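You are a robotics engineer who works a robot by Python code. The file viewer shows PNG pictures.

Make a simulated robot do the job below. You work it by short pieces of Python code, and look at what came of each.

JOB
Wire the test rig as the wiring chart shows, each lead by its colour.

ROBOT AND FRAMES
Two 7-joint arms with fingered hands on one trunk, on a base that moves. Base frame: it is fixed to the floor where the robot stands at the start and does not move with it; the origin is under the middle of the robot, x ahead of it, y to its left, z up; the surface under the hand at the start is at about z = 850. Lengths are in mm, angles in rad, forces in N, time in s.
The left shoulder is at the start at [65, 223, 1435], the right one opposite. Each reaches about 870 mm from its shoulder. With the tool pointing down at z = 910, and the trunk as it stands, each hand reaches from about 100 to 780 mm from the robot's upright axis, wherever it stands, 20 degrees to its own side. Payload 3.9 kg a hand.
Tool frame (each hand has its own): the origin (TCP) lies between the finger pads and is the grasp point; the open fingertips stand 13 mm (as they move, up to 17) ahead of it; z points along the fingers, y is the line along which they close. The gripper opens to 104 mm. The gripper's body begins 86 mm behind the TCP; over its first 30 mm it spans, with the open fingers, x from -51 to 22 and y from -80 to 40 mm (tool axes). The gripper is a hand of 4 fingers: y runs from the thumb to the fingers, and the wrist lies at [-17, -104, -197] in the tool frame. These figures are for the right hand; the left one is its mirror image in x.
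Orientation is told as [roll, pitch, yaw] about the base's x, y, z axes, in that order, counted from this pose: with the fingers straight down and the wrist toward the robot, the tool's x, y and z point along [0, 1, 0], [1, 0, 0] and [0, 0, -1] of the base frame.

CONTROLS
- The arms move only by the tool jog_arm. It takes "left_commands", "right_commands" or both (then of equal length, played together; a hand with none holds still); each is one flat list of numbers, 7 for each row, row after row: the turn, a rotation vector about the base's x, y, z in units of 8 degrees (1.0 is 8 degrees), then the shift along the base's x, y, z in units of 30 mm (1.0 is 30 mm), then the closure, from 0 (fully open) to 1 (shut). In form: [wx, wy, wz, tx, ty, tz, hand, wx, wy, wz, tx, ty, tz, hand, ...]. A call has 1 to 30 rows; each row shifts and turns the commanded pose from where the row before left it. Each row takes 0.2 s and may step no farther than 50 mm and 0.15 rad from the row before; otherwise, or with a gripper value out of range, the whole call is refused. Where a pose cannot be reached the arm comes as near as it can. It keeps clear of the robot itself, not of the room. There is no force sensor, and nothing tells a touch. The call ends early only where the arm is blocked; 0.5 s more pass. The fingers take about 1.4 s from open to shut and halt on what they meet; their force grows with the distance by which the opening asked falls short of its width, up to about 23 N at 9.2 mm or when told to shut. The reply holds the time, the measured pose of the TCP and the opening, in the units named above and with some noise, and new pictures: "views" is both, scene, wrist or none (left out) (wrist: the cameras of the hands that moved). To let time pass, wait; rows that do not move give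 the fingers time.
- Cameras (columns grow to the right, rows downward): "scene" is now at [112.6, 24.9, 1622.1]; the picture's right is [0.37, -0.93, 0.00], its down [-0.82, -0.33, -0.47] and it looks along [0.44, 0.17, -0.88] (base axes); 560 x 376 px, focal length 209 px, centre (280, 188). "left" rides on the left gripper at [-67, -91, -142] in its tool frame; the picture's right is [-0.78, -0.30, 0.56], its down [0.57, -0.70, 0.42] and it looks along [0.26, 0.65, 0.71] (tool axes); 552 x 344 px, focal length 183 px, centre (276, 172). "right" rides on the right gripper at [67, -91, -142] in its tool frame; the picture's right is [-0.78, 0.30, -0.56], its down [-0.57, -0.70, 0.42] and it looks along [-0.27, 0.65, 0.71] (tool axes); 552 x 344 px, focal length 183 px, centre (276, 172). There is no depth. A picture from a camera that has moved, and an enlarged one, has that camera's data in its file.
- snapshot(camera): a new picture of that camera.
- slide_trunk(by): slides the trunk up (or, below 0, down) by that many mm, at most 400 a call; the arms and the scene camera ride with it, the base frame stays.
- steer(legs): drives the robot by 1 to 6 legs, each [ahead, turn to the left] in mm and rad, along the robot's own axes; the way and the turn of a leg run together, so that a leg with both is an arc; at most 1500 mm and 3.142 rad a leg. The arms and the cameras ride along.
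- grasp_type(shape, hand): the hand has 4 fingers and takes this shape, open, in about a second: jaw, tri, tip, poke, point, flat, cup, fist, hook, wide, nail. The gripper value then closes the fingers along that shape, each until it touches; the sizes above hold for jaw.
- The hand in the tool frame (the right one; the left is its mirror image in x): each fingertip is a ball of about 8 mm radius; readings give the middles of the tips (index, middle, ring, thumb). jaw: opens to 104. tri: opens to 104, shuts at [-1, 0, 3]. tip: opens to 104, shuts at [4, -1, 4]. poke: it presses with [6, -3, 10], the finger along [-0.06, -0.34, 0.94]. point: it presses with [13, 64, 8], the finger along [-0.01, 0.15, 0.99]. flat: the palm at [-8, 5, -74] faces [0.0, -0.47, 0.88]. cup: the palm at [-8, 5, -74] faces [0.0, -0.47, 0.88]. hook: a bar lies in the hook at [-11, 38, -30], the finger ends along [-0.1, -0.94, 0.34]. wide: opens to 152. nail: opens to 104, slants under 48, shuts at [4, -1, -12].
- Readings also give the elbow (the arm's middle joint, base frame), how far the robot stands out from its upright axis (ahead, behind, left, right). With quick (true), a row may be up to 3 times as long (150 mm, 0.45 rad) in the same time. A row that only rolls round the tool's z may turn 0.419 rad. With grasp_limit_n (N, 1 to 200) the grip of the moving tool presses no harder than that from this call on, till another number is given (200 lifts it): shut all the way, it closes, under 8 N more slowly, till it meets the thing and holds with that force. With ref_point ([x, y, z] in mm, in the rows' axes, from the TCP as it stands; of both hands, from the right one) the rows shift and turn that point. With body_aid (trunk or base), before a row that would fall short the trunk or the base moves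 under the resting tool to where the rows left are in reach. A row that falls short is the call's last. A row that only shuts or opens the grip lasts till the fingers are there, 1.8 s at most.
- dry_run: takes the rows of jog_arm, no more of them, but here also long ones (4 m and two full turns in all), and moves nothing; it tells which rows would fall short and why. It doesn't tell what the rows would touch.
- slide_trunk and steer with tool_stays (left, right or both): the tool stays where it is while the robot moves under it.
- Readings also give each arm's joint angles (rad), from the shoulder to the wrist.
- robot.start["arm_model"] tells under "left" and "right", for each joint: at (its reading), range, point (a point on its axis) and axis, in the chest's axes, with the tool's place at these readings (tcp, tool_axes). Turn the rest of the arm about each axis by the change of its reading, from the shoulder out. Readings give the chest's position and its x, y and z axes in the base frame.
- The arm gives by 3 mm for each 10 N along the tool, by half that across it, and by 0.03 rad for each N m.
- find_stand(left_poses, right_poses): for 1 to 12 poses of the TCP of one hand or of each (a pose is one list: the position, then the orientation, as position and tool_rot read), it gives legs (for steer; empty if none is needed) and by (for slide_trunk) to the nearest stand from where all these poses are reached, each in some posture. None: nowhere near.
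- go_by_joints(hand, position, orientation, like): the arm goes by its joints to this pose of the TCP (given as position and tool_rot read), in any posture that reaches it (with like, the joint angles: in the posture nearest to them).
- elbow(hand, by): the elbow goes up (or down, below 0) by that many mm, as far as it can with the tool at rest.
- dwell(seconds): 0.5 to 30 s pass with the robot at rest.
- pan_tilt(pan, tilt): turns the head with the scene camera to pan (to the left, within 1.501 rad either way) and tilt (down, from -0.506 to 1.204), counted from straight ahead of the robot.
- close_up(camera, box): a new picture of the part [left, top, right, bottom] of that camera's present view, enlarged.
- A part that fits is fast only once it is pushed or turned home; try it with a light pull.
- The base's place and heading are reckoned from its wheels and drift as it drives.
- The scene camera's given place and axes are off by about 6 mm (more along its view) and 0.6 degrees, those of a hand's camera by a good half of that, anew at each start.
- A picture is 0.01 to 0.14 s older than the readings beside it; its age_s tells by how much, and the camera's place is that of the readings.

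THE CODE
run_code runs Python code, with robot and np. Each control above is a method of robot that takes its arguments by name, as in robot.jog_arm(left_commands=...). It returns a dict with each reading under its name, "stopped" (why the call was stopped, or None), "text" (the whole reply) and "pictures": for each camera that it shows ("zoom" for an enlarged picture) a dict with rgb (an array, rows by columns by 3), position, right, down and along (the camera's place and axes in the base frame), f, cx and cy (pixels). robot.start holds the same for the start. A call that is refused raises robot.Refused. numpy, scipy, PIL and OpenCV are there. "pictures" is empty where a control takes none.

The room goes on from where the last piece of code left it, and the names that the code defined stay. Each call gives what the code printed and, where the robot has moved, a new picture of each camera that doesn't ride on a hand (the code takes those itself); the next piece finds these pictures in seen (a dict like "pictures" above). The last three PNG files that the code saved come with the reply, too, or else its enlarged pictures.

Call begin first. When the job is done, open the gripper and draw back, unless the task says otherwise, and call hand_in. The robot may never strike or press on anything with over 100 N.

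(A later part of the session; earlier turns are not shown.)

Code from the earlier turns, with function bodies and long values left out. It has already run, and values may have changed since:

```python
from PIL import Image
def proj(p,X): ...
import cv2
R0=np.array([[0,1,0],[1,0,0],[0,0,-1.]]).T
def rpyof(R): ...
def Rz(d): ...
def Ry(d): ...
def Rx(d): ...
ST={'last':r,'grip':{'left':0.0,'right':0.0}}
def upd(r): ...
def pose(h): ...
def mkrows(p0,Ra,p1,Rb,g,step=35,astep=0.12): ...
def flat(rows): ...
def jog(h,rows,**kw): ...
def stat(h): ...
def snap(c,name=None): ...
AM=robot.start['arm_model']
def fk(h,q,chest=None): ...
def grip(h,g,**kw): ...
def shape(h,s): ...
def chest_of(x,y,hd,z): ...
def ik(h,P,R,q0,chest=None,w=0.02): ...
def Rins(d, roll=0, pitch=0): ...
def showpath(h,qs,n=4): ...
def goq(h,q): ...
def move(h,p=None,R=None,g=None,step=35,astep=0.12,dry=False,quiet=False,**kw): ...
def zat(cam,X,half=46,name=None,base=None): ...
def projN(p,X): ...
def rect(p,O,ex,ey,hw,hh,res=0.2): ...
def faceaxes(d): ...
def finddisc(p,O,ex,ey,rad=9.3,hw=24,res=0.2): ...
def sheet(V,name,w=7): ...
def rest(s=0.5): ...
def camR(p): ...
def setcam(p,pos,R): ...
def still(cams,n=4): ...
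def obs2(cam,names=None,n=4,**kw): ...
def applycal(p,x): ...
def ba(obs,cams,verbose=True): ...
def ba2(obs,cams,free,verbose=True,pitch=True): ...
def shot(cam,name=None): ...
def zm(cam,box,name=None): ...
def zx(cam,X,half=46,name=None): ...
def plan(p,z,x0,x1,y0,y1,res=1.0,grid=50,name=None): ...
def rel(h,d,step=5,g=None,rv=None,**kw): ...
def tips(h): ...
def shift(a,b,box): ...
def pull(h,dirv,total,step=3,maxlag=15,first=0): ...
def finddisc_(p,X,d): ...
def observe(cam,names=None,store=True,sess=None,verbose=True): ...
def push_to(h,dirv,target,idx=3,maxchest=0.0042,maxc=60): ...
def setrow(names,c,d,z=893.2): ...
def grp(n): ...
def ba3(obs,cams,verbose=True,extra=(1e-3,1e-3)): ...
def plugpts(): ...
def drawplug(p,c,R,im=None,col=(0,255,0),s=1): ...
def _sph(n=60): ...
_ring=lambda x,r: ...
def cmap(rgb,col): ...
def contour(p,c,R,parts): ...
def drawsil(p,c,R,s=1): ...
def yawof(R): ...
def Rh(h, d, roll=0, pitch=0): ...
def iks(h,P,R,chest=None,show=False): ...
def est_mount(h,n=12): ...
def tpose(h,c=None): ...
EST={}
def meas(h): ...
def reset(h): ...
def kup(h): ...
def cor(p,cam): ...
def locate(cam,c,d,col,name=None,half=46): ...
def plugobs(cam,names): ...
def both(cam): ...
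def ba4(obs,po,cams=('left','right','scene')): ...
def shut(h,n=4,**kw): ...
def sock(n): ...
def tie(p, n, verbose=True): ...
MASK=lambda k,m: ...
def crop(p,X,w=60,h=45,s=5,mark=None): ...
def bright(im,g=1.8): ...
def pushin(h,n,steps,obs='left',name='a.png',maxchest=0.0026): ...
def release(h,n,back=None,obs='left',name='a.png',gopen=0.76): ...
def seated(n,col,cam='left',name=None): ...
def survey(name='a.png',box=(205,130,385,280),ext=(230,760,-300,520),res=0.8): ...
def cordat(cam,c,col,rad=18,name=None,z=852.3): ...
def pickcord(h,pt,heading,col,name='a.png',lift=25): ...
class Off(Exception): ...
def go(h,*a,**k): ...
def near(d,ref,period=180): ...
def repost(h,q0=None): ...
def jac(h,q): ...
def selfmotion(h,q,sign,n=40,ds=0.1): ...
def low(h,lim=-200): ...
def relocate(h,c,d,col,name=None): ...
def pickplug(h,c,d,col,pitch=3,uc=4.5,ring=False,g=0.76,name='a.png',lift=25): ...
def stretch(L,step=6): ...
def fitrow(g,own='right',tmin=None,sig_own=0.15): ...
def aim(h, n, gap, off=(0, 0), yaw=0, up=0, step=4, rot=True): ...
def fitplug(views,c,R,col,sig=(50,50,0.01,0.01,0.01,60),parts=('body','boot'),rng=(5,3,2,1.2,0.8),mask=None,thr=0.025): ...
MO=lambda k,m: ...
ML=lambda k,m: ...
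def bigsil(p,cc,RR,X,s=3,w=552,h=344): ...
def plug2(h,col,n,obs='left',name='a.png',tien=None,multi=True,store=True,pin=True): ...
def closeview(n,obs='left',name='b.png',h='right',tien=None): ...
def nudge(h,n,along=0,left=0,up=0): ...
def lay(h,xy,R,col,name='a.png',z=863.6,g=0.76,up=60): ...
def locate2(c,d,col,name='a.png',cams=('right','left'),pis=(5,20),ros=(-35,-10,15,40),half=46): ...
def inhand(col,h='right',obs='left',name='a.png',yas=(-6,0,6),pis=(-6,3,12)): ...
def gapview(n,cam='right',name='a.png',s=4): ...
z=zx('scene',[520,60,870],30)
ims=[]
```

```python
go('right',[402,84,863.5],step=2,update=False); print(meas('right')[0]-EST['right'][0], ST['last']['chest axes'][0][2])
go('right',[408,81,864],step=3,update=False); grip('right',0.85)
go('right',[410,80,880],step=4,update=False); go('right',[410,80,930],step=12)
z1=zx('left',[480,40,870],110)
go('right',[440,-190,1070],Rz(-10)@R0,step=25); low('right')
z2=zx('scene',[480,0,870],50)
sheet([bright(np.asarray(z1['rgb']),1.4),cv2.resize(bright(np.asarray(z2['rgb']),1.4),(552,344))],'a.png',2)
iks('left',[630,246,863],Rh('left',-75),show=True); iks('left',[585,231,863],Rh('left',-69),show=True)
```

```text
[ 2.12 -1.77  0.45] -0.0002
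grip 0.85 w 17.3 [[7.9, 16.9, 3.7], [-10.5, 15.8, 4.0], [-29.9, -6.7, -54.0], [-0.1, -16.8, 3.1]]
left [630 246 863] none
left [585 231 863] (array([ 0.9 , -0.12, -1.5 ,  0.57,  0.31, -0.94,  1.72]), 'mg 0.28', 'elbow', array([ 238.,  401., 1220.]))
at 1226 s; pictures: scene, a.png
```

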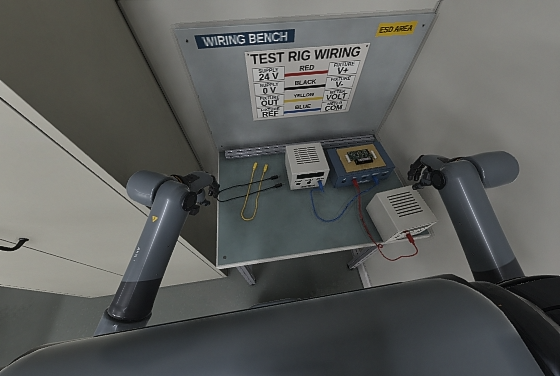

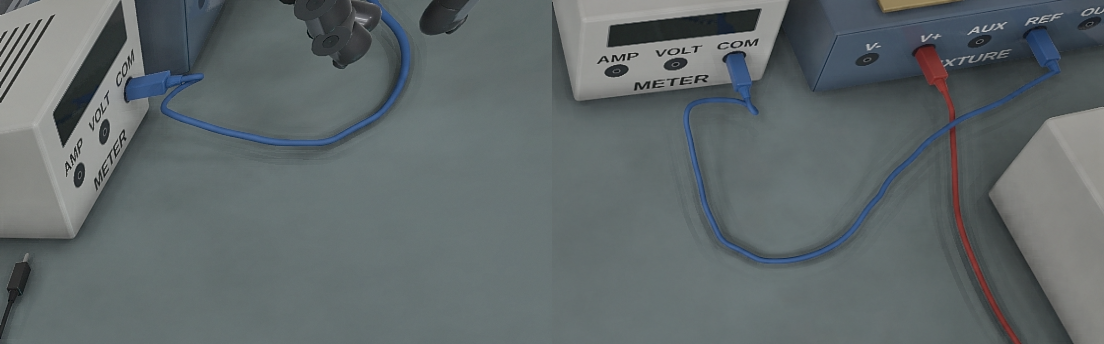

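```python
cp=np.array(ST['last']['chest position']); ca=np.array(ST['last']['chest axes']).T
for dn in (60,90,120): iks('left',[630,246,863],Rh('left',-75),chest=(cp-[0,0,dn],ca),show=True)
go('right',[440,-190,1150],step=25)
go('left',[470,400,1080],Rh('left',-90),step=25)
r=upd(robot.slide_trunk(by=-90)); print(r['stopped']); rest(); reset('left'); reset('right'); stat('left'); stat('right')
grip('left',0.76)
go('left',[622,255,930],Rh('left',-75),step=20); stat('left')
c,d,im=locate('left',(628,243),-75,'black','a.png')
```

```text
left [630 246 863] (array([ 0.98,  0.01, -1.39,  0.73,  0.38, -0.96,  1.52]), 'mg 0.41', 'elbow', array([ 264.,  433., 1182.]))
left [630 246 863] (array([ 0.89,  0.01, -1.13,  0.84,  0.18, -1.07,  1.38]), 'mg 0.41', 'elbow', array([ 253.,  439., 1137.]))
left [630 246 863] (array([ 0.85,  0.01, -1.  ,  0.94,  0.11, -1.17,  1.29]), 'mg 0.41', 'elbow', array([ 248.,  443., 1101.]))
None
left t 1231.6 pos [467.3, 399.6, 991.5] rpy [ 0.17 -0.23  0.  ] w 14.5 elbow [69.1, 521.9, 1035.1] q [0.115, 0.211, -0.518, 2.089, -0.058, -1.496, 0.49] out [570.0, 235.0, 335.0, 538.0] chest z 1316.9
right t 1231.6 pos [440.7, -191.9, 1060.0] rpy [ 0.06 -0.11 -9.8 ] w 16.9 elbow [13.7, -175.6, 1112.4] q [-0.36, 0.719, 0.443, 2.278, 0.684, -1.408, 0.356] out [570.0, 235.0, 335.0, 538.0] chest z 1316.9
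grip 0.76 w 23.6 [[-8.9, 20.7, 4.4], [10.9, 20.2, 3.8], [30.7, -7.7, -54.1], [-0.8, -20.9, 3.0]]
left t 1235.5 pos [625.0, 255.1, 930.4] rpy [ 0.17  0.   15.01] w 23.7 elbow [246.3, 460.7, 1123.7] q [0.826, 0.066, -0.941, 1.112, 0.099, -1.286, 1.239] out [711.0, 235.0, 287.0, 539.0] chest z 1313.5
black left [628.92 244.02 856.  ] -74.4 (60, 52)
at 1235 s; pictures: scene, a.png
```

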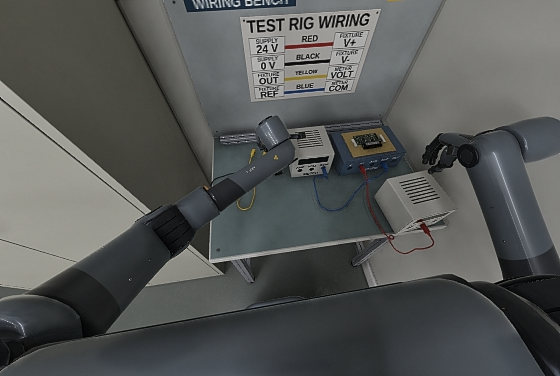

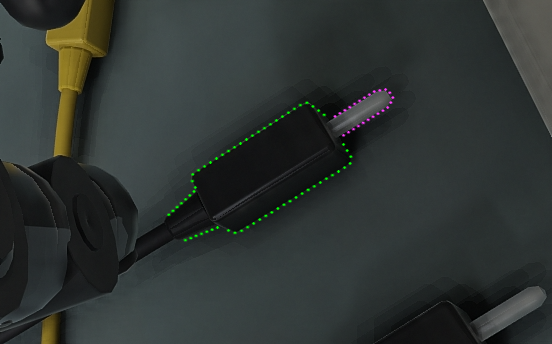

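```python
pickplug('left',c,d,'black',pitch=0,uc=1.5,lift=25)
cp=np.array(ST['last']['chest position']); ca=np.array(ST['last']['chest axes']).T
def feas(h,P,R,cz,mg=0.1):
    q=iks(h,P,R,chest=(np.r_[cp[:2],cz],ca))
    if q is None: return False
    rg=np.array(AM[h]['range']); return np.minimum(q-rg[:,0],rg[:,1]-q).min()>mg
for P in ([440,160],[480,170],[470,280],[360,100]):
    print(P,'left',[(hd,ro) for hd in (-20,-5,10,25) for ro in (0,-15) if feas('left',P+[864],Rh('left',hd,ro),1404)],'right',[hd for hd in (-20,-10,0,10,20,30) if feas('right',P+[863],Rh('right',hd,0,3),1404)])
```

```text
grip 0.76 w 23.7 [[-8.9, 20.7, 4.4], [10.9, 20.2, 3.8], [30.7, -7.7, -54.1], [-0.8, -20.9, 3.0]]
refit [629.42 243.52 856.  ] -74.4 (59, 57)
touch [-0.81 -0.08  0.36]
  shut 1241.7 4.1 [[-8.3, 8.8, 3.9], [10.5, 10.2, 3.4], [1.2, -13.0, 3.2]]
  shut 1242.5 4.2 [[-8.3, 8.8, 3.9], [11.3, 9.5, 2.5], [1.2, -13.0, 3.2]]
  shut 1243.2 4.2 [[-8.3, 8.8, 3.9], [11.4, 9.5, 4.2], [1.2, -13.0, 3.2]]
[[-8.3, 8.8, 3.9], [11.0, 10.2, 2.6], [1.2, -13.0, 3.2]]
[440, 160] left [] right [0, 10, 20, 30]
[480, 170] left [] right [-20, -10, 0, 10, 20, 30]
[470, 280] left [(-20, 0), (-20, -15), (-5, 0), (10, 0)] right [-10, 0, 10, 20, 30]
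[360, 100] left [] right [-10, 0, 10, 20, 30]
at 1245 s; pictures: scene, a.png
```

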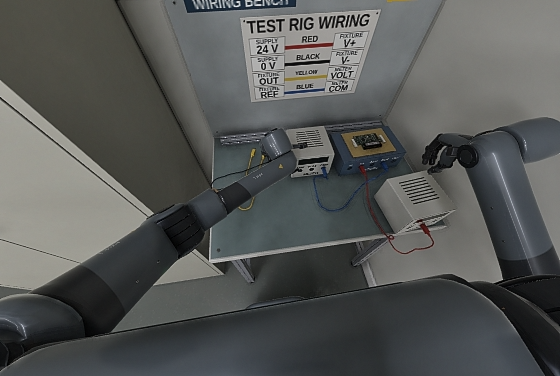

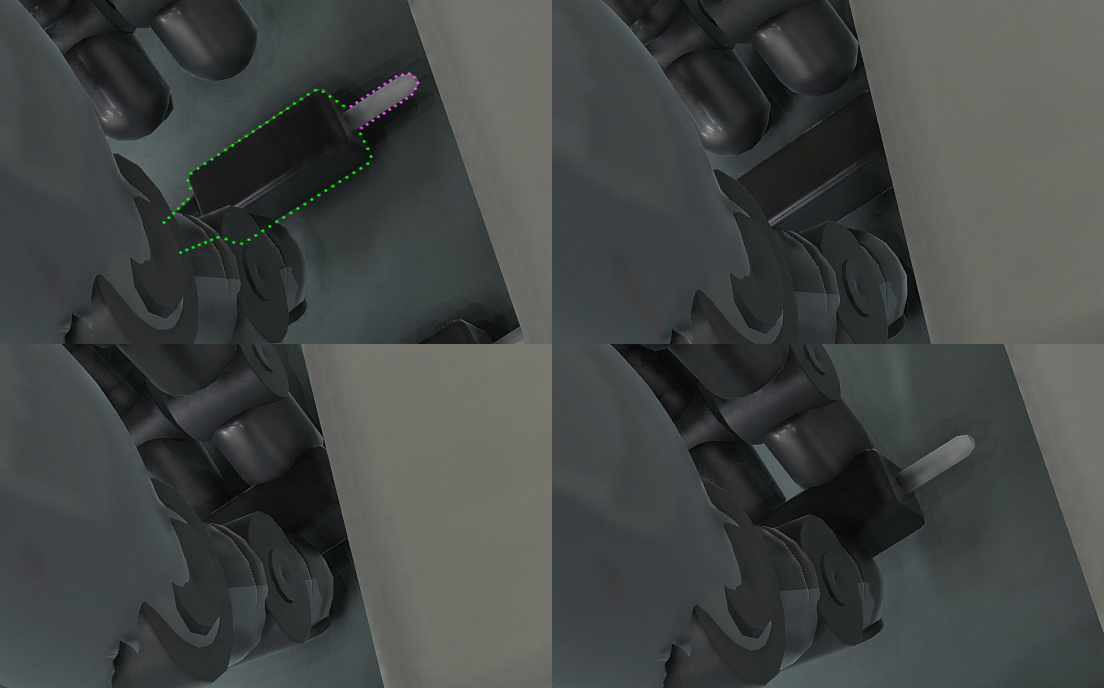

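```python
for P,hd,ro,pi,cz in [([605,290,990],-78,0,12,1314),([585,360,1060],-85,-5,22,1314),([575,385,1230],-88,-10,25,1484),([570,390,1330],-90,-22,25,1484),([570,395,1440],-90,-32,25,1484)]:
    iks('left',P,Rh('left',hd,ro,pi),chest=(np.r_[cp[:2],cz],ca),show=True)
go('left',[618,262,940],Rh('left',-76,0,6),step=8,astep=0.04,wait=False)
go('left',[605,290,990],Rh('left',-78,0,12),step=8,astep=0.04,wait=False)
go('left',[585,360,1060],Rh('left',-85,-5,22),step=8,astep=0.04); stat('left')
z1=zx('left',[560,360,870],140); z2=zx('scene',[560,360,900],70)
sheet([bright(np.asarray(z1['rgb']),1.5),cv2.resize(bright(np.asarray(z2['rgb']),1.5),(552,344))],'a.png',2)
```

```text
left [605 290 990] (array([ 0.56,  0.07, -0.59,  1.5 ,  0.01, -1.32,  0.95]), 'mg 0.47', 'elbow', array([ 194.,  477., 1081.]))
left [ 585  360 1060] (array([ 0.4 ,  0.06, -0.29,  1.83,  0.19, -1.35,  0.57]), 'mg 0.46', 'elbow', array([ 156.,  484., 1058.]))
left [ 575  385 1230] (array([ 0.31,  0.12, -0.24,  1.92,  0.31, -1.25,  0.46]), 'mg 0.52', 'elbow', array([ 131.,  504., 1218.]))
left [ 570  390 1330] (array([ 0.35,  0.02, -0.14,  2.09,  0.29, -1.31,  0.33]), 'mg 0.42', 'elbow', array([ 144.,  479., 1222.]))
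left [ 570  395 1440] (array([ 0.51,  0.06, -0.09,  2.17,  0.31, -1.37,  0.37]), 'mg 0.34', 'elbow', array([ 187.,  489., 1246.]))
left t 1252.4 pos [585.0, 359.5, 1059.7] rpy [-21.89  -5.04   4.87] w 4.2 elbow [177.1, 616.5, 1117.6] q [0.552, 0.578, -0.637, 1.89, 0.466, -1.161, 1.03] out [675.0, 235.0, 425.0, 538.0] chest z 1313.9
at 1252 s; pictures: scene, a.png
```

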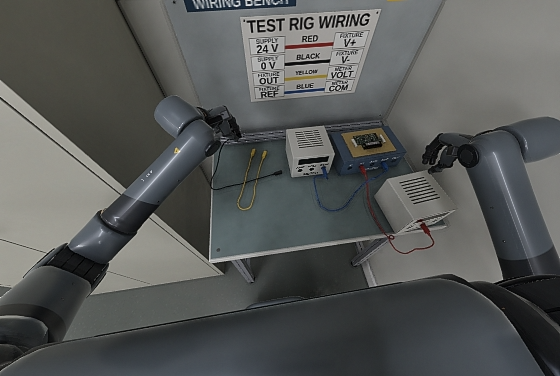

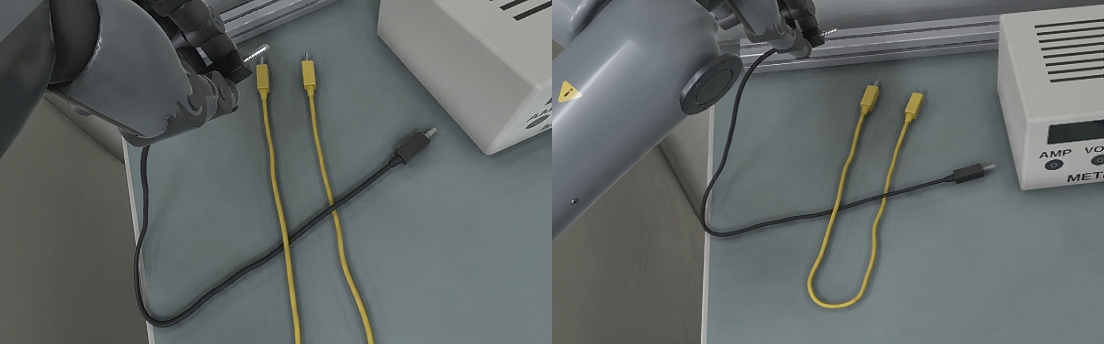

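```python
ims=[]
def two(P=[560,340,890]):
    z1=zx('left',P,110); z2=zx('scene',P,60)
    ims.append(bright(np.asarray(z1['rgb']),1.5)); ims.append(cv2.resize(bright(np.asarray(z2['rgb']),1.5),(552,344)))
r=upd(robot.slide_trunk(by=float(1484-ST['last']['chest position'][2]))); print(r['stopped']); rest(); reset('left'); reset('right'); two()
go('left',[572,385,1320],Rh('left',-90,-20,25),step=7,astep=0.04); stat('left'); two()
sheet(ims,'a.png',2)
```

```text
None
left t 1259.4 pos [572.5, 385.0, 1319.6] rpy [-24.98 -20.05   0.17] w 4.1 elbow [147.7, 648.5, 1294.8] q [0.457, 0.702, -0.489, 2.108, 0.497, -1.014, 0.925] out [661.0, 235.0, 464.0, 538.0] chest z 1483.2
at 1259 s; pictures: scene, a.png
```

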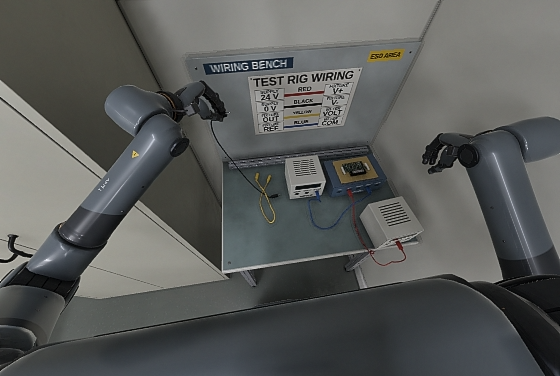

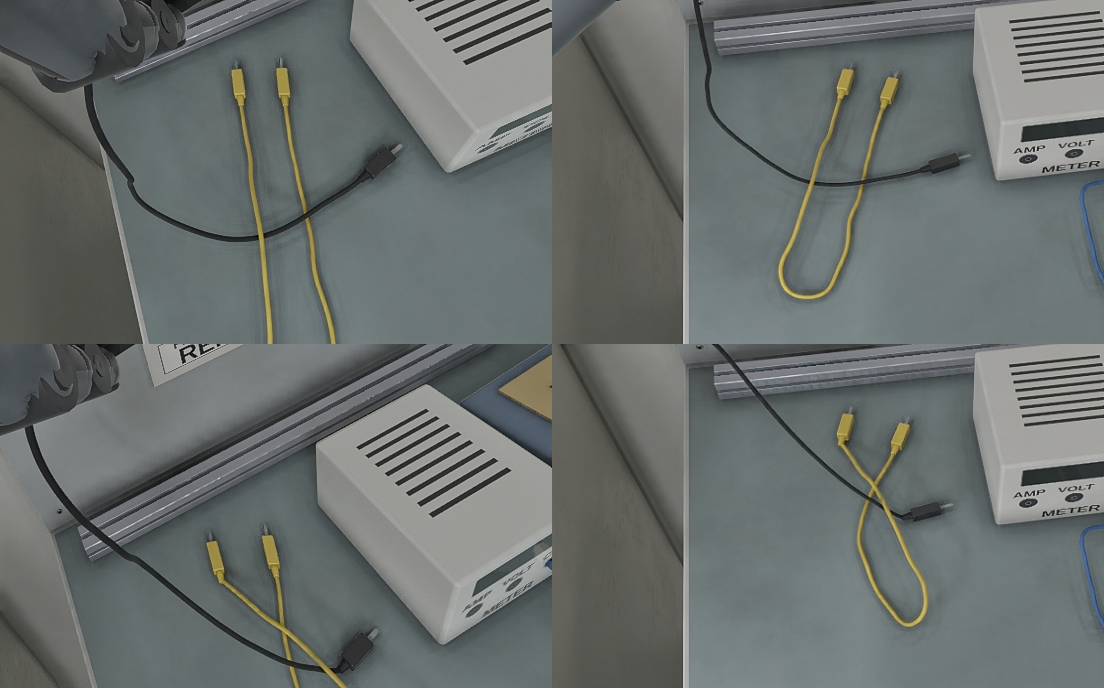

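```python
ims=[]
go('left',[570,395,1365],Rh('left',-90,-25,25),step=5,astep=0.04); two([570,300,880])
go('left',[570,400,1400],Rh('left',-90,-28,25),step=5,astep=0.04); two([570,300,880])
go('left',[570,400,1435],Rh('left',-90,-32,25),step=5,astep=0.04); stat('left'); two([570,300,880])
sheet(ims,'a.png',2)
```

```text
left t 1267.4 pos [569.6, 400.0, 1433.9] rpy [-25.21 -32.26  -0.11] w 4.1 elbow [161.6, 667.6, 1319.1] q [0.522, 0.766, -0.361, 2.213, 0.52, -1.005, 0.918] out [653.0, 235.0, 477.0, 538.0] chest z 1484.4
at 1267 s; pictures: scene, a.png
```

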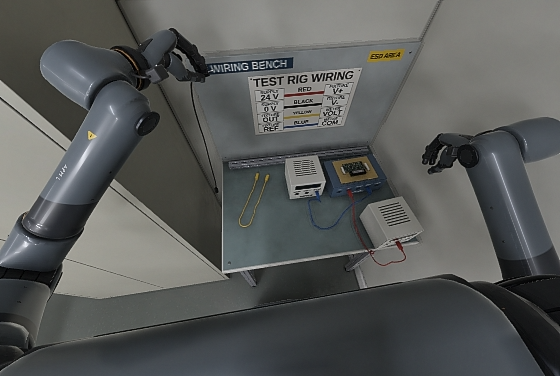

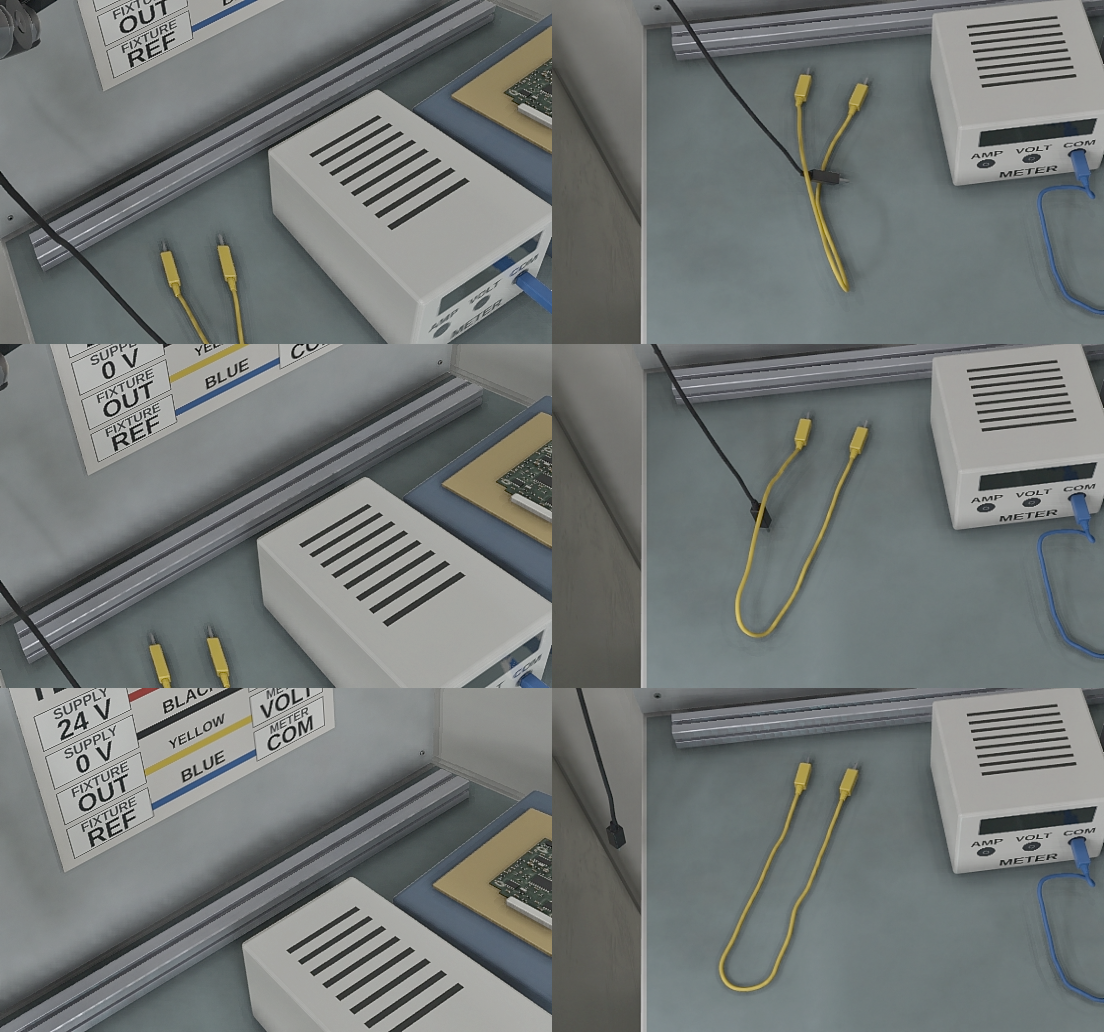

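```python
robot.dwell(seconds=6)
pathK=[([550,300,1450],-65,-15,45),([535,185,1450],-45,-5,60),([535,175,1415],-45,-5,60),([480,165,1365],-45,-5,60),([420,155,1305],-45,-5,58),([375,165,1245],-40,0,55),([365,220,1180],-35,0,52),([375,270,1115],-25,0,50),([410,285,1040],-15,0,45),([450,285,970],-10,0,38),([485,283,915],-8,0,25),([510,280,880],-8,0,10),([515,280,864],-8,0,2)]
for P,hd,ro,pi in pathK: iks('left',P,Rh('left',hd,ro,pi),chest=(np.r_[cp[:2],1484 if P[2]>1000 else 1404],ca),show=True)
for hd in (-10,0,10): iks('right',[512,280,863],Rh('right',hd,0,3),chest=(np.r_[cp[:2],1404],ca),show=True)
```

```text
left [ 550  300 1450] (array([ 0.56, -0.04, -0.39,  2.15, -0.08, -1.5 ,  1.1 ]), 'mg 0.37', 'elbow', array([ 195.,  452., 1252.]))
left [ 535  185 1450] (array([ 0.73,  0.02, -0.81,  1.97, -0.37, -1.59,  1.99]), 'mg 0.42', 'elbow', array([ 227.,  452., 1278.]))
left [ 535  175 1415] (array([ 0.65,  0.02, -0.87,  1.94, -0.44, -1.52,  2.03]), 'mg 0.42', 'elbow', array([ 210.,  454., 1263.]))
left [ 480  165 1365] (array([ 0.42,  0.  , -1.01,  2.02, -0.64, -1.49,  2.06]), 'mg 0.41', 'elbow', array([ 151.,  453., 1226.]))
left [ 420  155 1305] (array([ 0.4 ,  0.15, -1.25,  2.07, -0.7 , -1.58,  2.27]), 'mg 0.42', 'elbow', array([ 140.,  493., 1221.]))
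left [ 375  165 1245] (array([ 0.17,  0.14, -1.33,  2.04, -0.86, -1.58,  2.33]), 'mg 0.43', 'elbow', array([  71.,  488., 1199.]))
left [ 365  220 1180] (array([ 0.02,  0.29, -1.29,  2.04, -0.93, -1.5 ,  2.43]), 'mg 0.47', 'elbow', array([  24.,  527., 1199.]))
left [ 375  270 1115] (array([-0.07,  0.31, -1.2 ,  1.9 , -0.98, -1.46,  2.59]), 'mg 0.41', 'elbow', array([  -2.,  530., 1200.]))
left [ 410  285 1040] (array([-0.08,  0.11, -1.06,  1.56, -0.99, -1.42,  2.67]), 'mg 0.34', 'elbow', array([   6.,  475., 1194.]))
left [450 285 970] (array([ 0.15,  0.05, -1.06,  1.48, -0.73, -1.62,  2.61]), 'mg 0.38', 'elbow', array([  74.,  465., 1119.]))
left [485 283 915] (array([ 0.44,  0.01, -1.15,  1.19, -0.28, -1.67,  2.66]), 'mg 0.33', 'elbow', array([ 153.,  453., 1147.]))
left [510 280 880] (array([ 0.72, -0.1 , -1.24,  0.82,  0.18, -1.61,  2.58]), 'mg 0.30', 'elbow', array([ 212.,  412., 1191.]))
left [515 280 864] (array([ 0.92, -0.28, -1.46,  0.41,  0.59, -1.47,  2.49]), 'mg 0.12', 'elbow', array([ 226.,  357., 1229.]))
right [512 280 863] none
right [512 280 863] (array([ 1.05, -0.25, -1.82,  0.37,  1.2 , -1.49,  2.75]), 'mg 0.15', 'elbow', array([ 262.,  185., 1245.]))
right [512 280 863] (array([ 0.81, -0.14, -1.22,  0.6 ,  0.39, -1.61,  2.59]), 'mg 0.26', 'elbow', array([ 254.,  146., 1209.]))
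at 1277 s; pictures: scene
```

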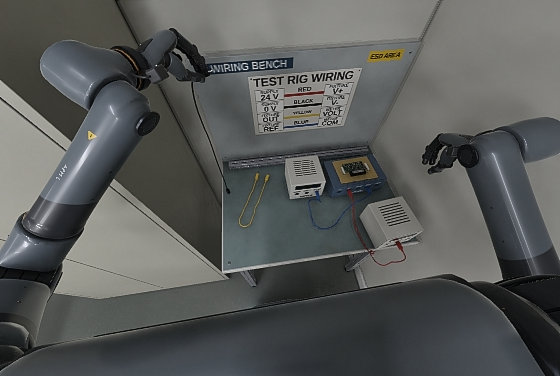

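```python
ims=[]
go('left',[545,300,1450],Rh('left',-65,-15,45),step=6,astep=0.03)
go('left',[520,180,1450],Rh('left',-45,-5,55),step=6,astep=0.03); stat('left')
robot.dwell(seconds=8)
for k in range(2):
    ims.append(cv2.resize(bright(np.asarray(zx('right',[510,190,900],80)['rgb']),1.5),(552,344))); ims.append(cv2.resize(bright(np.asarray(zx('scene',[510,190,900],50)['rgb']),1.5),(552,344))); robot.dwell(seconds=0.7)
sheet(ims,'a.png',2)
```

```text
left t 1289.9 pos [519.7, 180.7, 1450.5] rpy [-54.72  -4.93  45.21] w 3.8 elbow [273.3, 490.8, 1331.1] q [0.939, 0.197, -0.925, 2.032, -0.126, -1.775, 2.175] out [566.0, 235.0, 295.0, 538.0] chest z 1484.9
at 1299 s; pictures: scene, a.png
```

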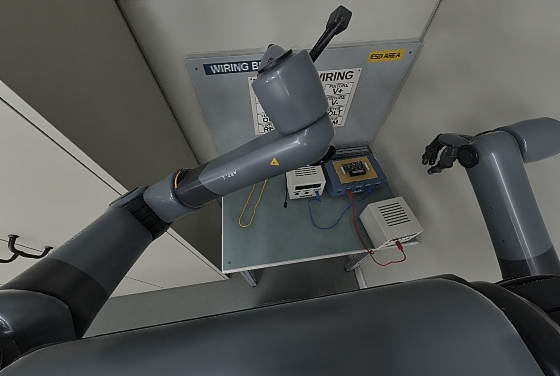

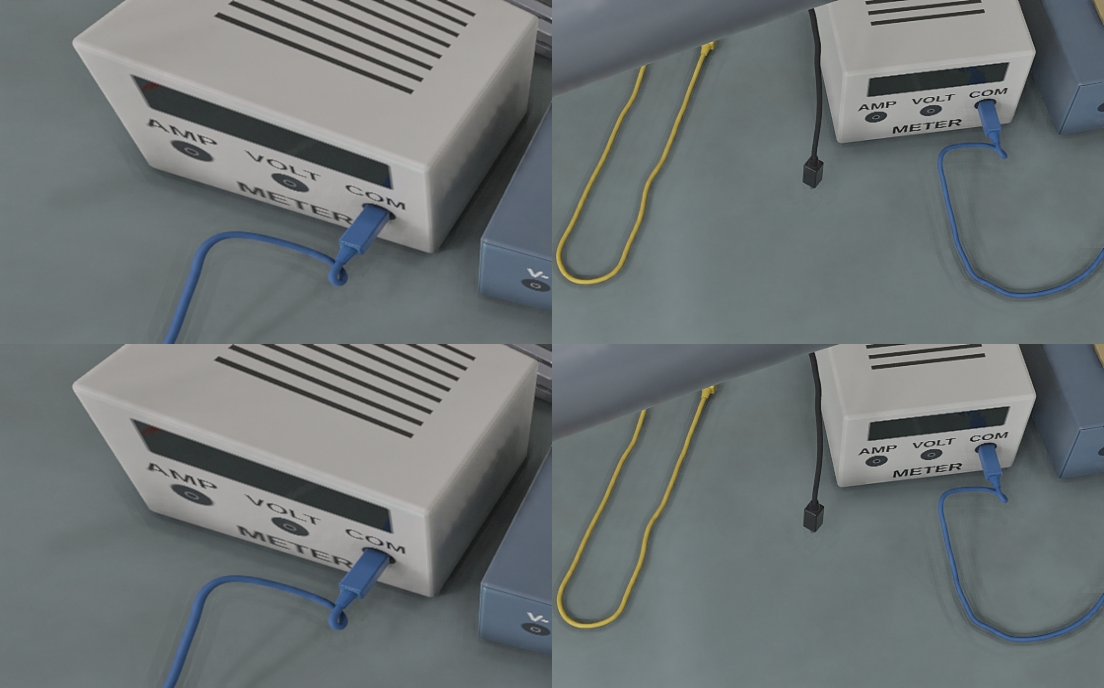

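```python
ims=[]
def sc(P=[450,200,860],half=60): ims.append(bright(np.asarray(zx('scene',P,half)['rgb']),1.5))
go('left',[548,158,1445],step=3); robot.dwell(seconds=2)
go('left',[548,158,1412],step=4); sc()
go('left',[495,150,1368],step=6); sc()
go('left',[430,140,1305],Rh('left',-45,-5,52),step=7); sc()
go('left',[385,155,1245],Rh('left',-42,0,50),step=7,astep=0.04); sc(); stat('left')
sheet(ims,'a.png',2)
```

```text
left t 1317.5 pos [384.7, 154.5, 1245.0] rpy [-49.96   0.06  47.56] w 3.8 elbow [176.6, 511.1, 1242.5] q [0.557, 0.22, -1.435, 2.07, -0.485, -1.806, 2.508] out [472.0, 235.0, 305.0, 538.0] chest z 1484.0
at 1317 s; pictures: scene, a.png
```

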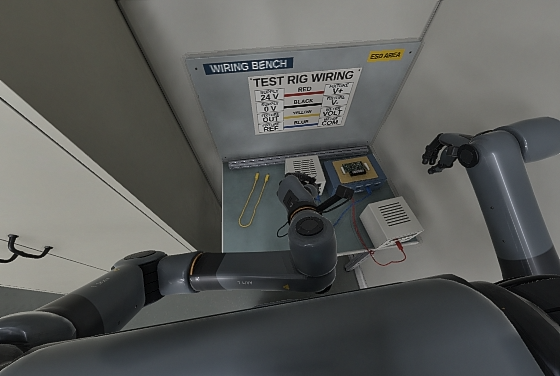

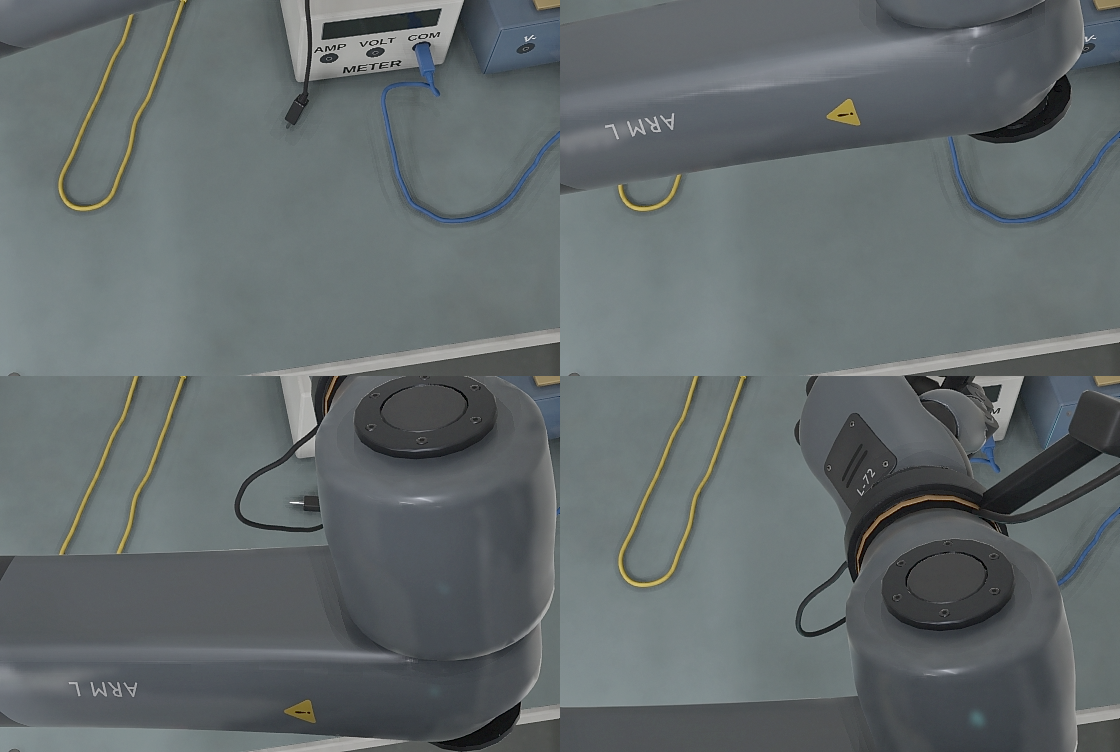

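```python
z1=zx('left',[480,180,860],110); z2=shot('left'); z3=shot('right')
print(proj(z3,np.array([480,180,860.])))
sheet([bright(np.asarray(z['rgb']),1.5) for z in (z1,z2,z3)],'a.png',2)
```

```text
[ -3.75 171.96]
at 1317 s; pictures: a.png
```

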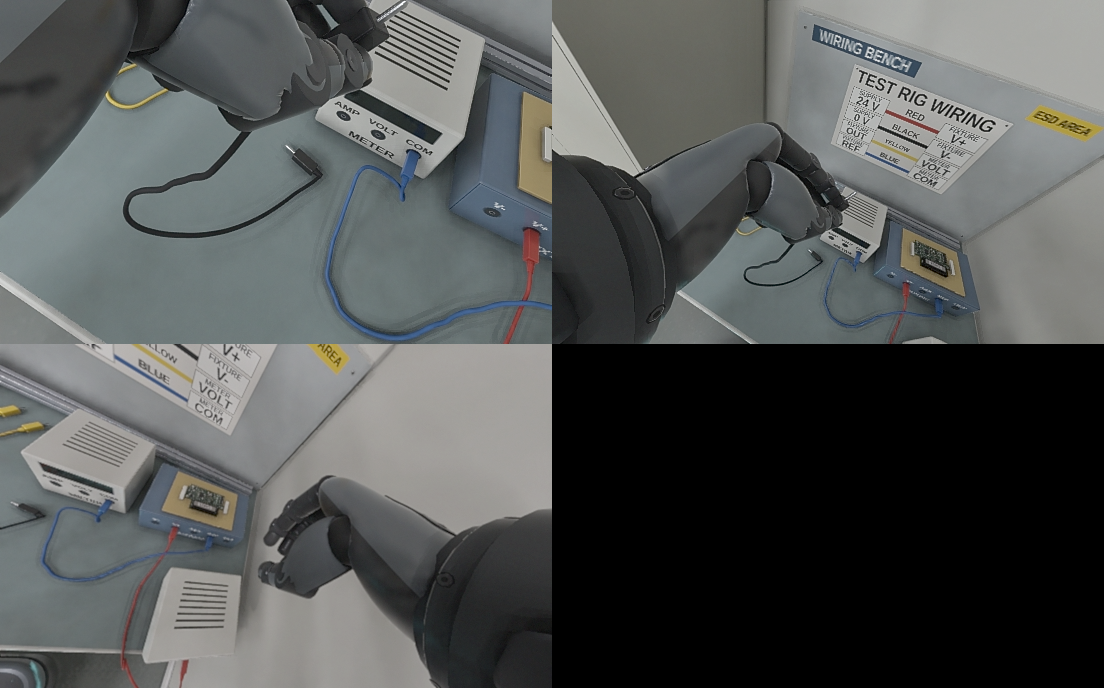

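```python
ims=[]
for P,hd,pi in [([360,165,1190],-42,48),([365,215,1125],-38,46),([395,250,1055],-32,42)]:
    go('left',P,Rh('left',hd,0,pi),step=7,astep=0.04); stat('left')
    ims.append(bright(np.asarray(zx('left',[400,220,860],190)['rgb']),1.5))
ims.append(cv2.resize(bright(np.asarray(zx('scene',[400,250,860],60)['rgb']),1.5),(552,344)))
sheet(ims,'a.png',2)
```

```text
left t 1320.2 pos [359.5, 164.3, 1189.1] rpy [-48.24   0.29  48.07] w 3.8 elbow [121.5, 522.8, 1218.1] q [0.361, 0.251, -1.471, 2.021, -0.642, -1.707, 2.499] out [472.0, 235.0, 317.0, 538.0] chest z 1483.9
left t 1323.3 pos [364.7, 215.1, 1123.9] rpy [-46.12  -0.4   51.74] w 3.8 elbow [101.0, 557.7, 1221.7] q [0.305, 0.393, -1.48, 1.965, -0.663, -1.614, 2.623] out [472.0, 235.0, 356.0, 538.0] chest z 1484.3
left t 1326.8 pos [393.6, 248.9, 1054.3] rpy [-41.54   0.11  58.16] w 3.8 elbow [94.8, 559.5, 1217.4] q [0.281, 0.384, -1.415, 1.773, -0.599, -1.538, 2.7] out [472.0, 235.0, 358.0, 538.0] chest z 1484.2
at 1327 s; pictures: scene, a.png
```

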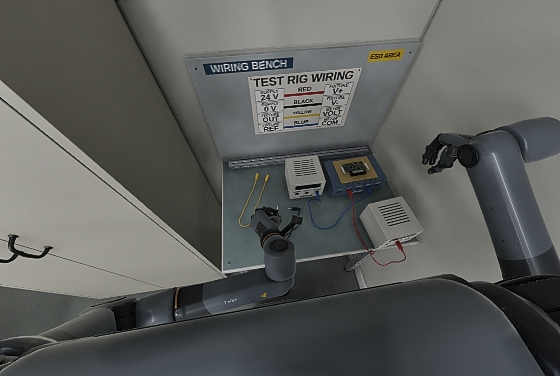

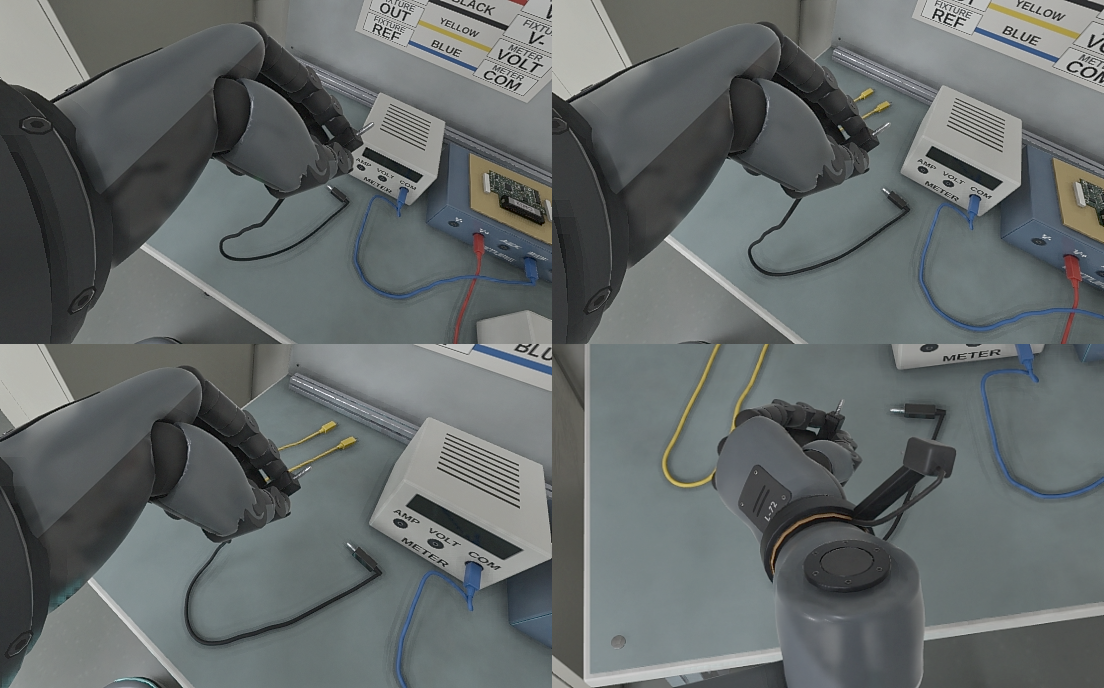

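```python
r=upd(robot.slide_trunk(by=float(1360-ST['last']['chest position'][2]),tool_stays='left')); print(r['stopped']); rest(); reset('left'); reset('right'); stat('left')
ims=[]
for P,hd,pi in [([440,270,985],-28,35),([485,275,925],-25,22),([512,272,885],-25,8)]:
    go('left',P,Rh('left',hd,0,pi),step=7,astep=0.04); stat('left')
    ims.append(bright(np.asarray(zx('left',[420,250,860],190)['rgb']),1.5))
ims.append(cv2.resize(bright(np.asarray(zx('scene',[420,250,860],70)['rgb']),1.5),(552,344)))
sheet(ims,'a.png',2)
```

```text
None
left t 1329.8 pos [393.9, 249.3, 1054.9] rpy [-41.54   0.11  58.16] w 3.8 elbow [118.4, 552.2, 1104.5] q [0.346, 0.37, -1.332, 2.084, -0.532, -1.791, 2.468] out [472.0, 235.0, 354.0, 539.0] chest z 1362.8
left t 1333.2 pos [438.3, 269.8, 984.5] rpy [-35.24   0.    61.88] w 3.8 elbow [117.2, 538.6, 1093.8] q [0.321, 0.309, -1.223, 1.84, -0.468, -1.677, 2.443] out [495.0, 235.0, 339.0, 539.0] chest z 1359.9
left t 1336.3 pos [485.9, 276.1, 922.8] rpy [-21.94   0.17  65.09] w 3.8 elbow [153.8, 496.0, 1103.5] q [0.438, 0.157, -1.138, 1.497, -0.265, -1.667, 2.344] out [544.0, 235.0, 298.0, 539.0] chest z 1360.3
left t 1338.6 pos [510.6, 270.3, 886.9] rpy [-8.02  0.23 65.03] w 3.8 elbow [191.6, 445.4, 1125.6] q [0.59, -0.014, -1.086, 1.136, -0.087, -1.667, 2.204] out [574.0, 235.0, 288.0, 539.0] chest z 1360.3
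at 1339 s; pictures: scene, a.png
```

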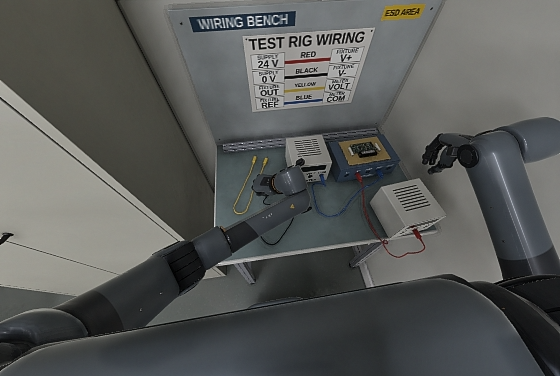

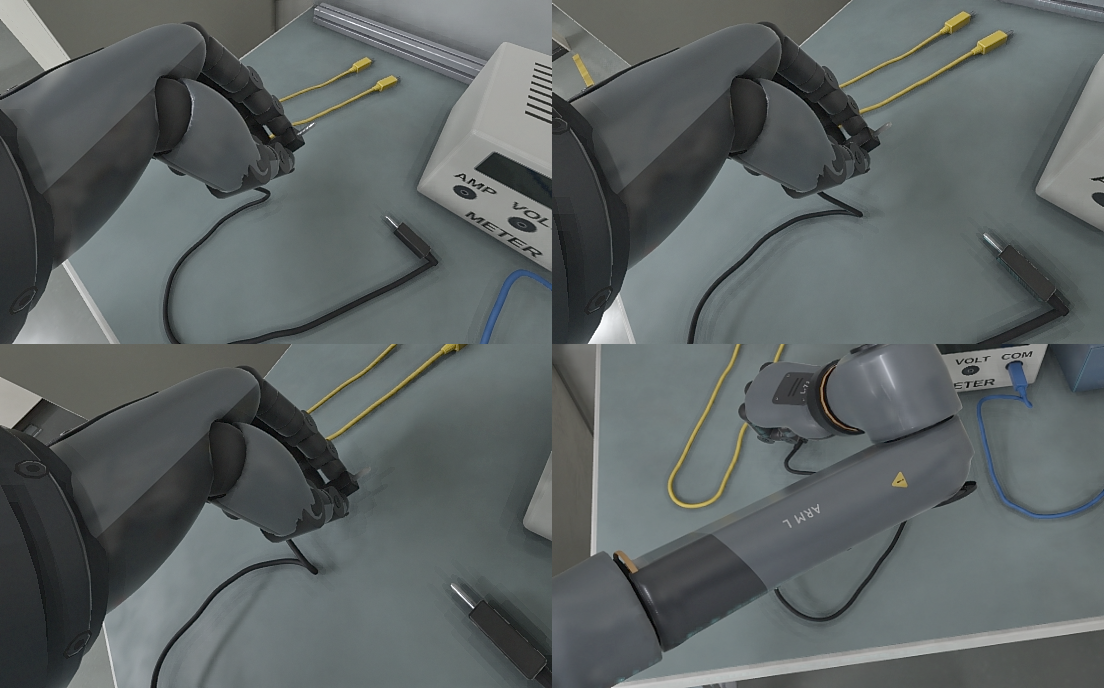

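```python
iks('left',[562,262,864],Rh('left',-30,0,1),show=True)
go('left',[540,268,884],Rh('left',-28,0,5),step=5,astep=0.04,wait=False)
go('left',[562,262,880],Rh('left',-30,0,3),step=5,astep=0.04); stat('left')
z1=zx('left',[480,260,860],130); z2=zx('scene',[480,260,860],50)
sheet([bright(np.asarray(z1['rgb']),1.5),cv2.resize(bright(np.asarray(z2['rgb']),1.5),(552,344))],'a.png',2)
```

```text
left [562 262 864] (array([ 0.91, -0.15, -1.31,  0.65,  0.34, -1.45,  2.15]), 'mg 0.25', 'elbow', array([ 242.,  392., 1184.]))
left t 1342.1 pos [560.7, 262.6, 879.9] rpy [-3.15 -0.17 59.87] w 4.4 elbow [243.8, 416.2, 1177.1] q [0.895, -0.061, -1.304, 0.829, 0.309, -1.511, 2.187] out [629.0, 235.0, 294.0, 538.0] chest z 1359.6
at 1342 s; pictures: scene, a.png
```

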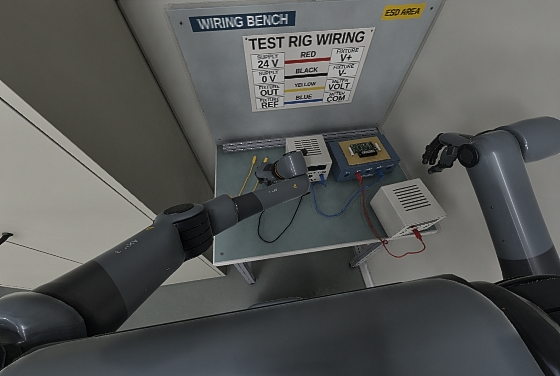

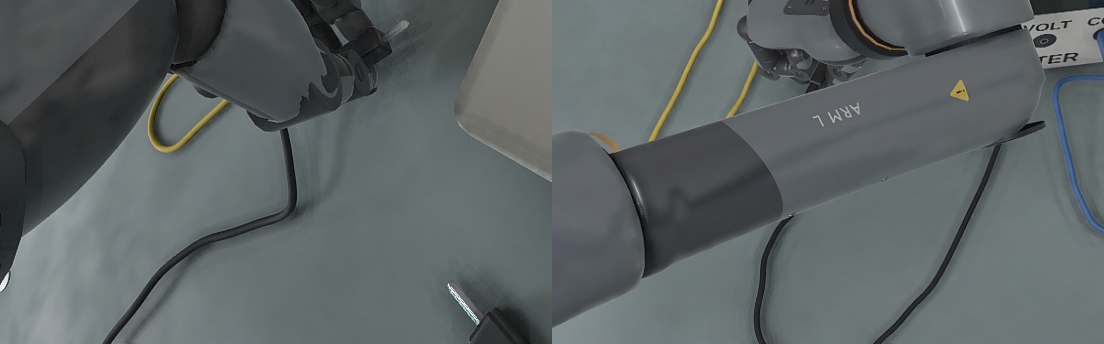

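```python
lay('left',(564,261),Rh('left',-30,0,1),'black','b.png')
go('left',[500,350,1000],Rh('left',-70),step=25,wait=False)
go('left',[400,460,1010],Rz(-25)@R0,step=30); low('left')
r=upd(robot.slide_trunk(by=float(1404-ST['last']['chest position'][2]))); rest(); reset('left'); reset('right')
go('right',[440,-190,1070],step=25); low('right')
zs=survey()
```

```text
grip 0.76 w 23.9 [[-9.1, 20.3, 3.5], [10.4, 19.3, 3.8], [29.3, -7.1, -54.5], [0.4, -22.2, 2.0]]
left t 1356.6 pos [401.3, 460.1, 1008.8] rpy [  0.11   0.06 -24.69] w 24.0 elbow [-7.6, 626.3, 1113.1] q [-0.108, 0.6, -0.374, 2.306, 0.464, -1.262, 0.113] out [514.0, 235.0, 451.0, 538.0] chest z 1359.9
at 1361 s; pictures: scene, b.png, a.png
```

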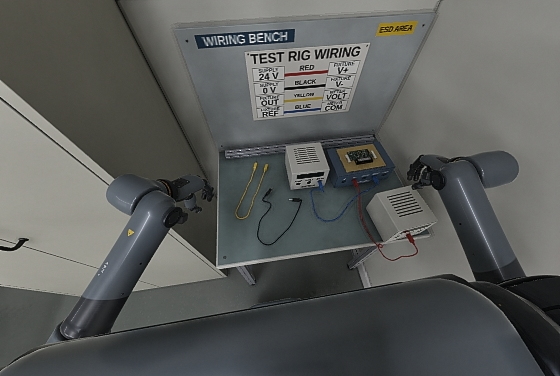

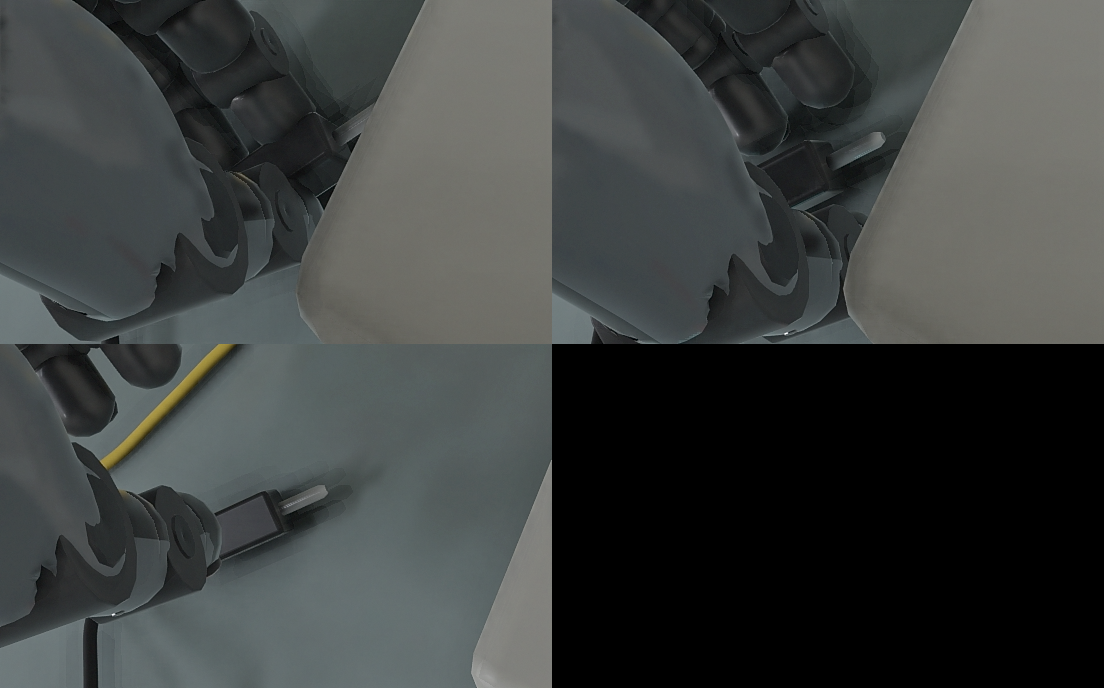

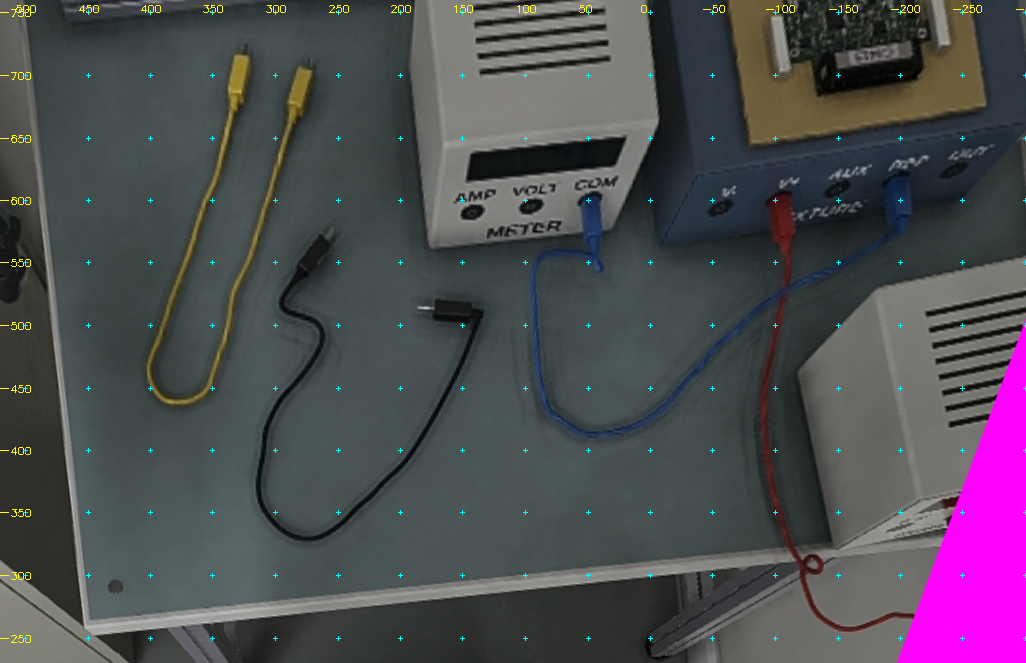

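```python
grip('right',0.76)
go('right',[430,0,1040],Rh('right',125),step=30,wait=False)
iks('right',[455,160,863],Rh('right',158),show=True)
go('right',[452,160,930],Rh('right',158),step=20); low('right')
pt,dc=cordat('right',(455,160),'black',name='a.png'); dc=near(dc,158); print(dc)
```

```text
grip 0.76 w 24.8 [[9.2, 20.2, 3.8], [-10.5, 19.8, 3.9], [-29.9, -6.7, -54.0], [0.6, -21.1, 2.5]]
right [455 160 863] (array([-0.02,  0.19, -0.27,  1.64,  0.68, -1.14, -0.91]), 'mg 0.59', 'elbow', array([  93.,  -15., 1117.]))
cord [454.29 158.62] 152.8 width 5.100694444444445
152.8013060107421
at 1366 s; pictures: scene, a.png
```

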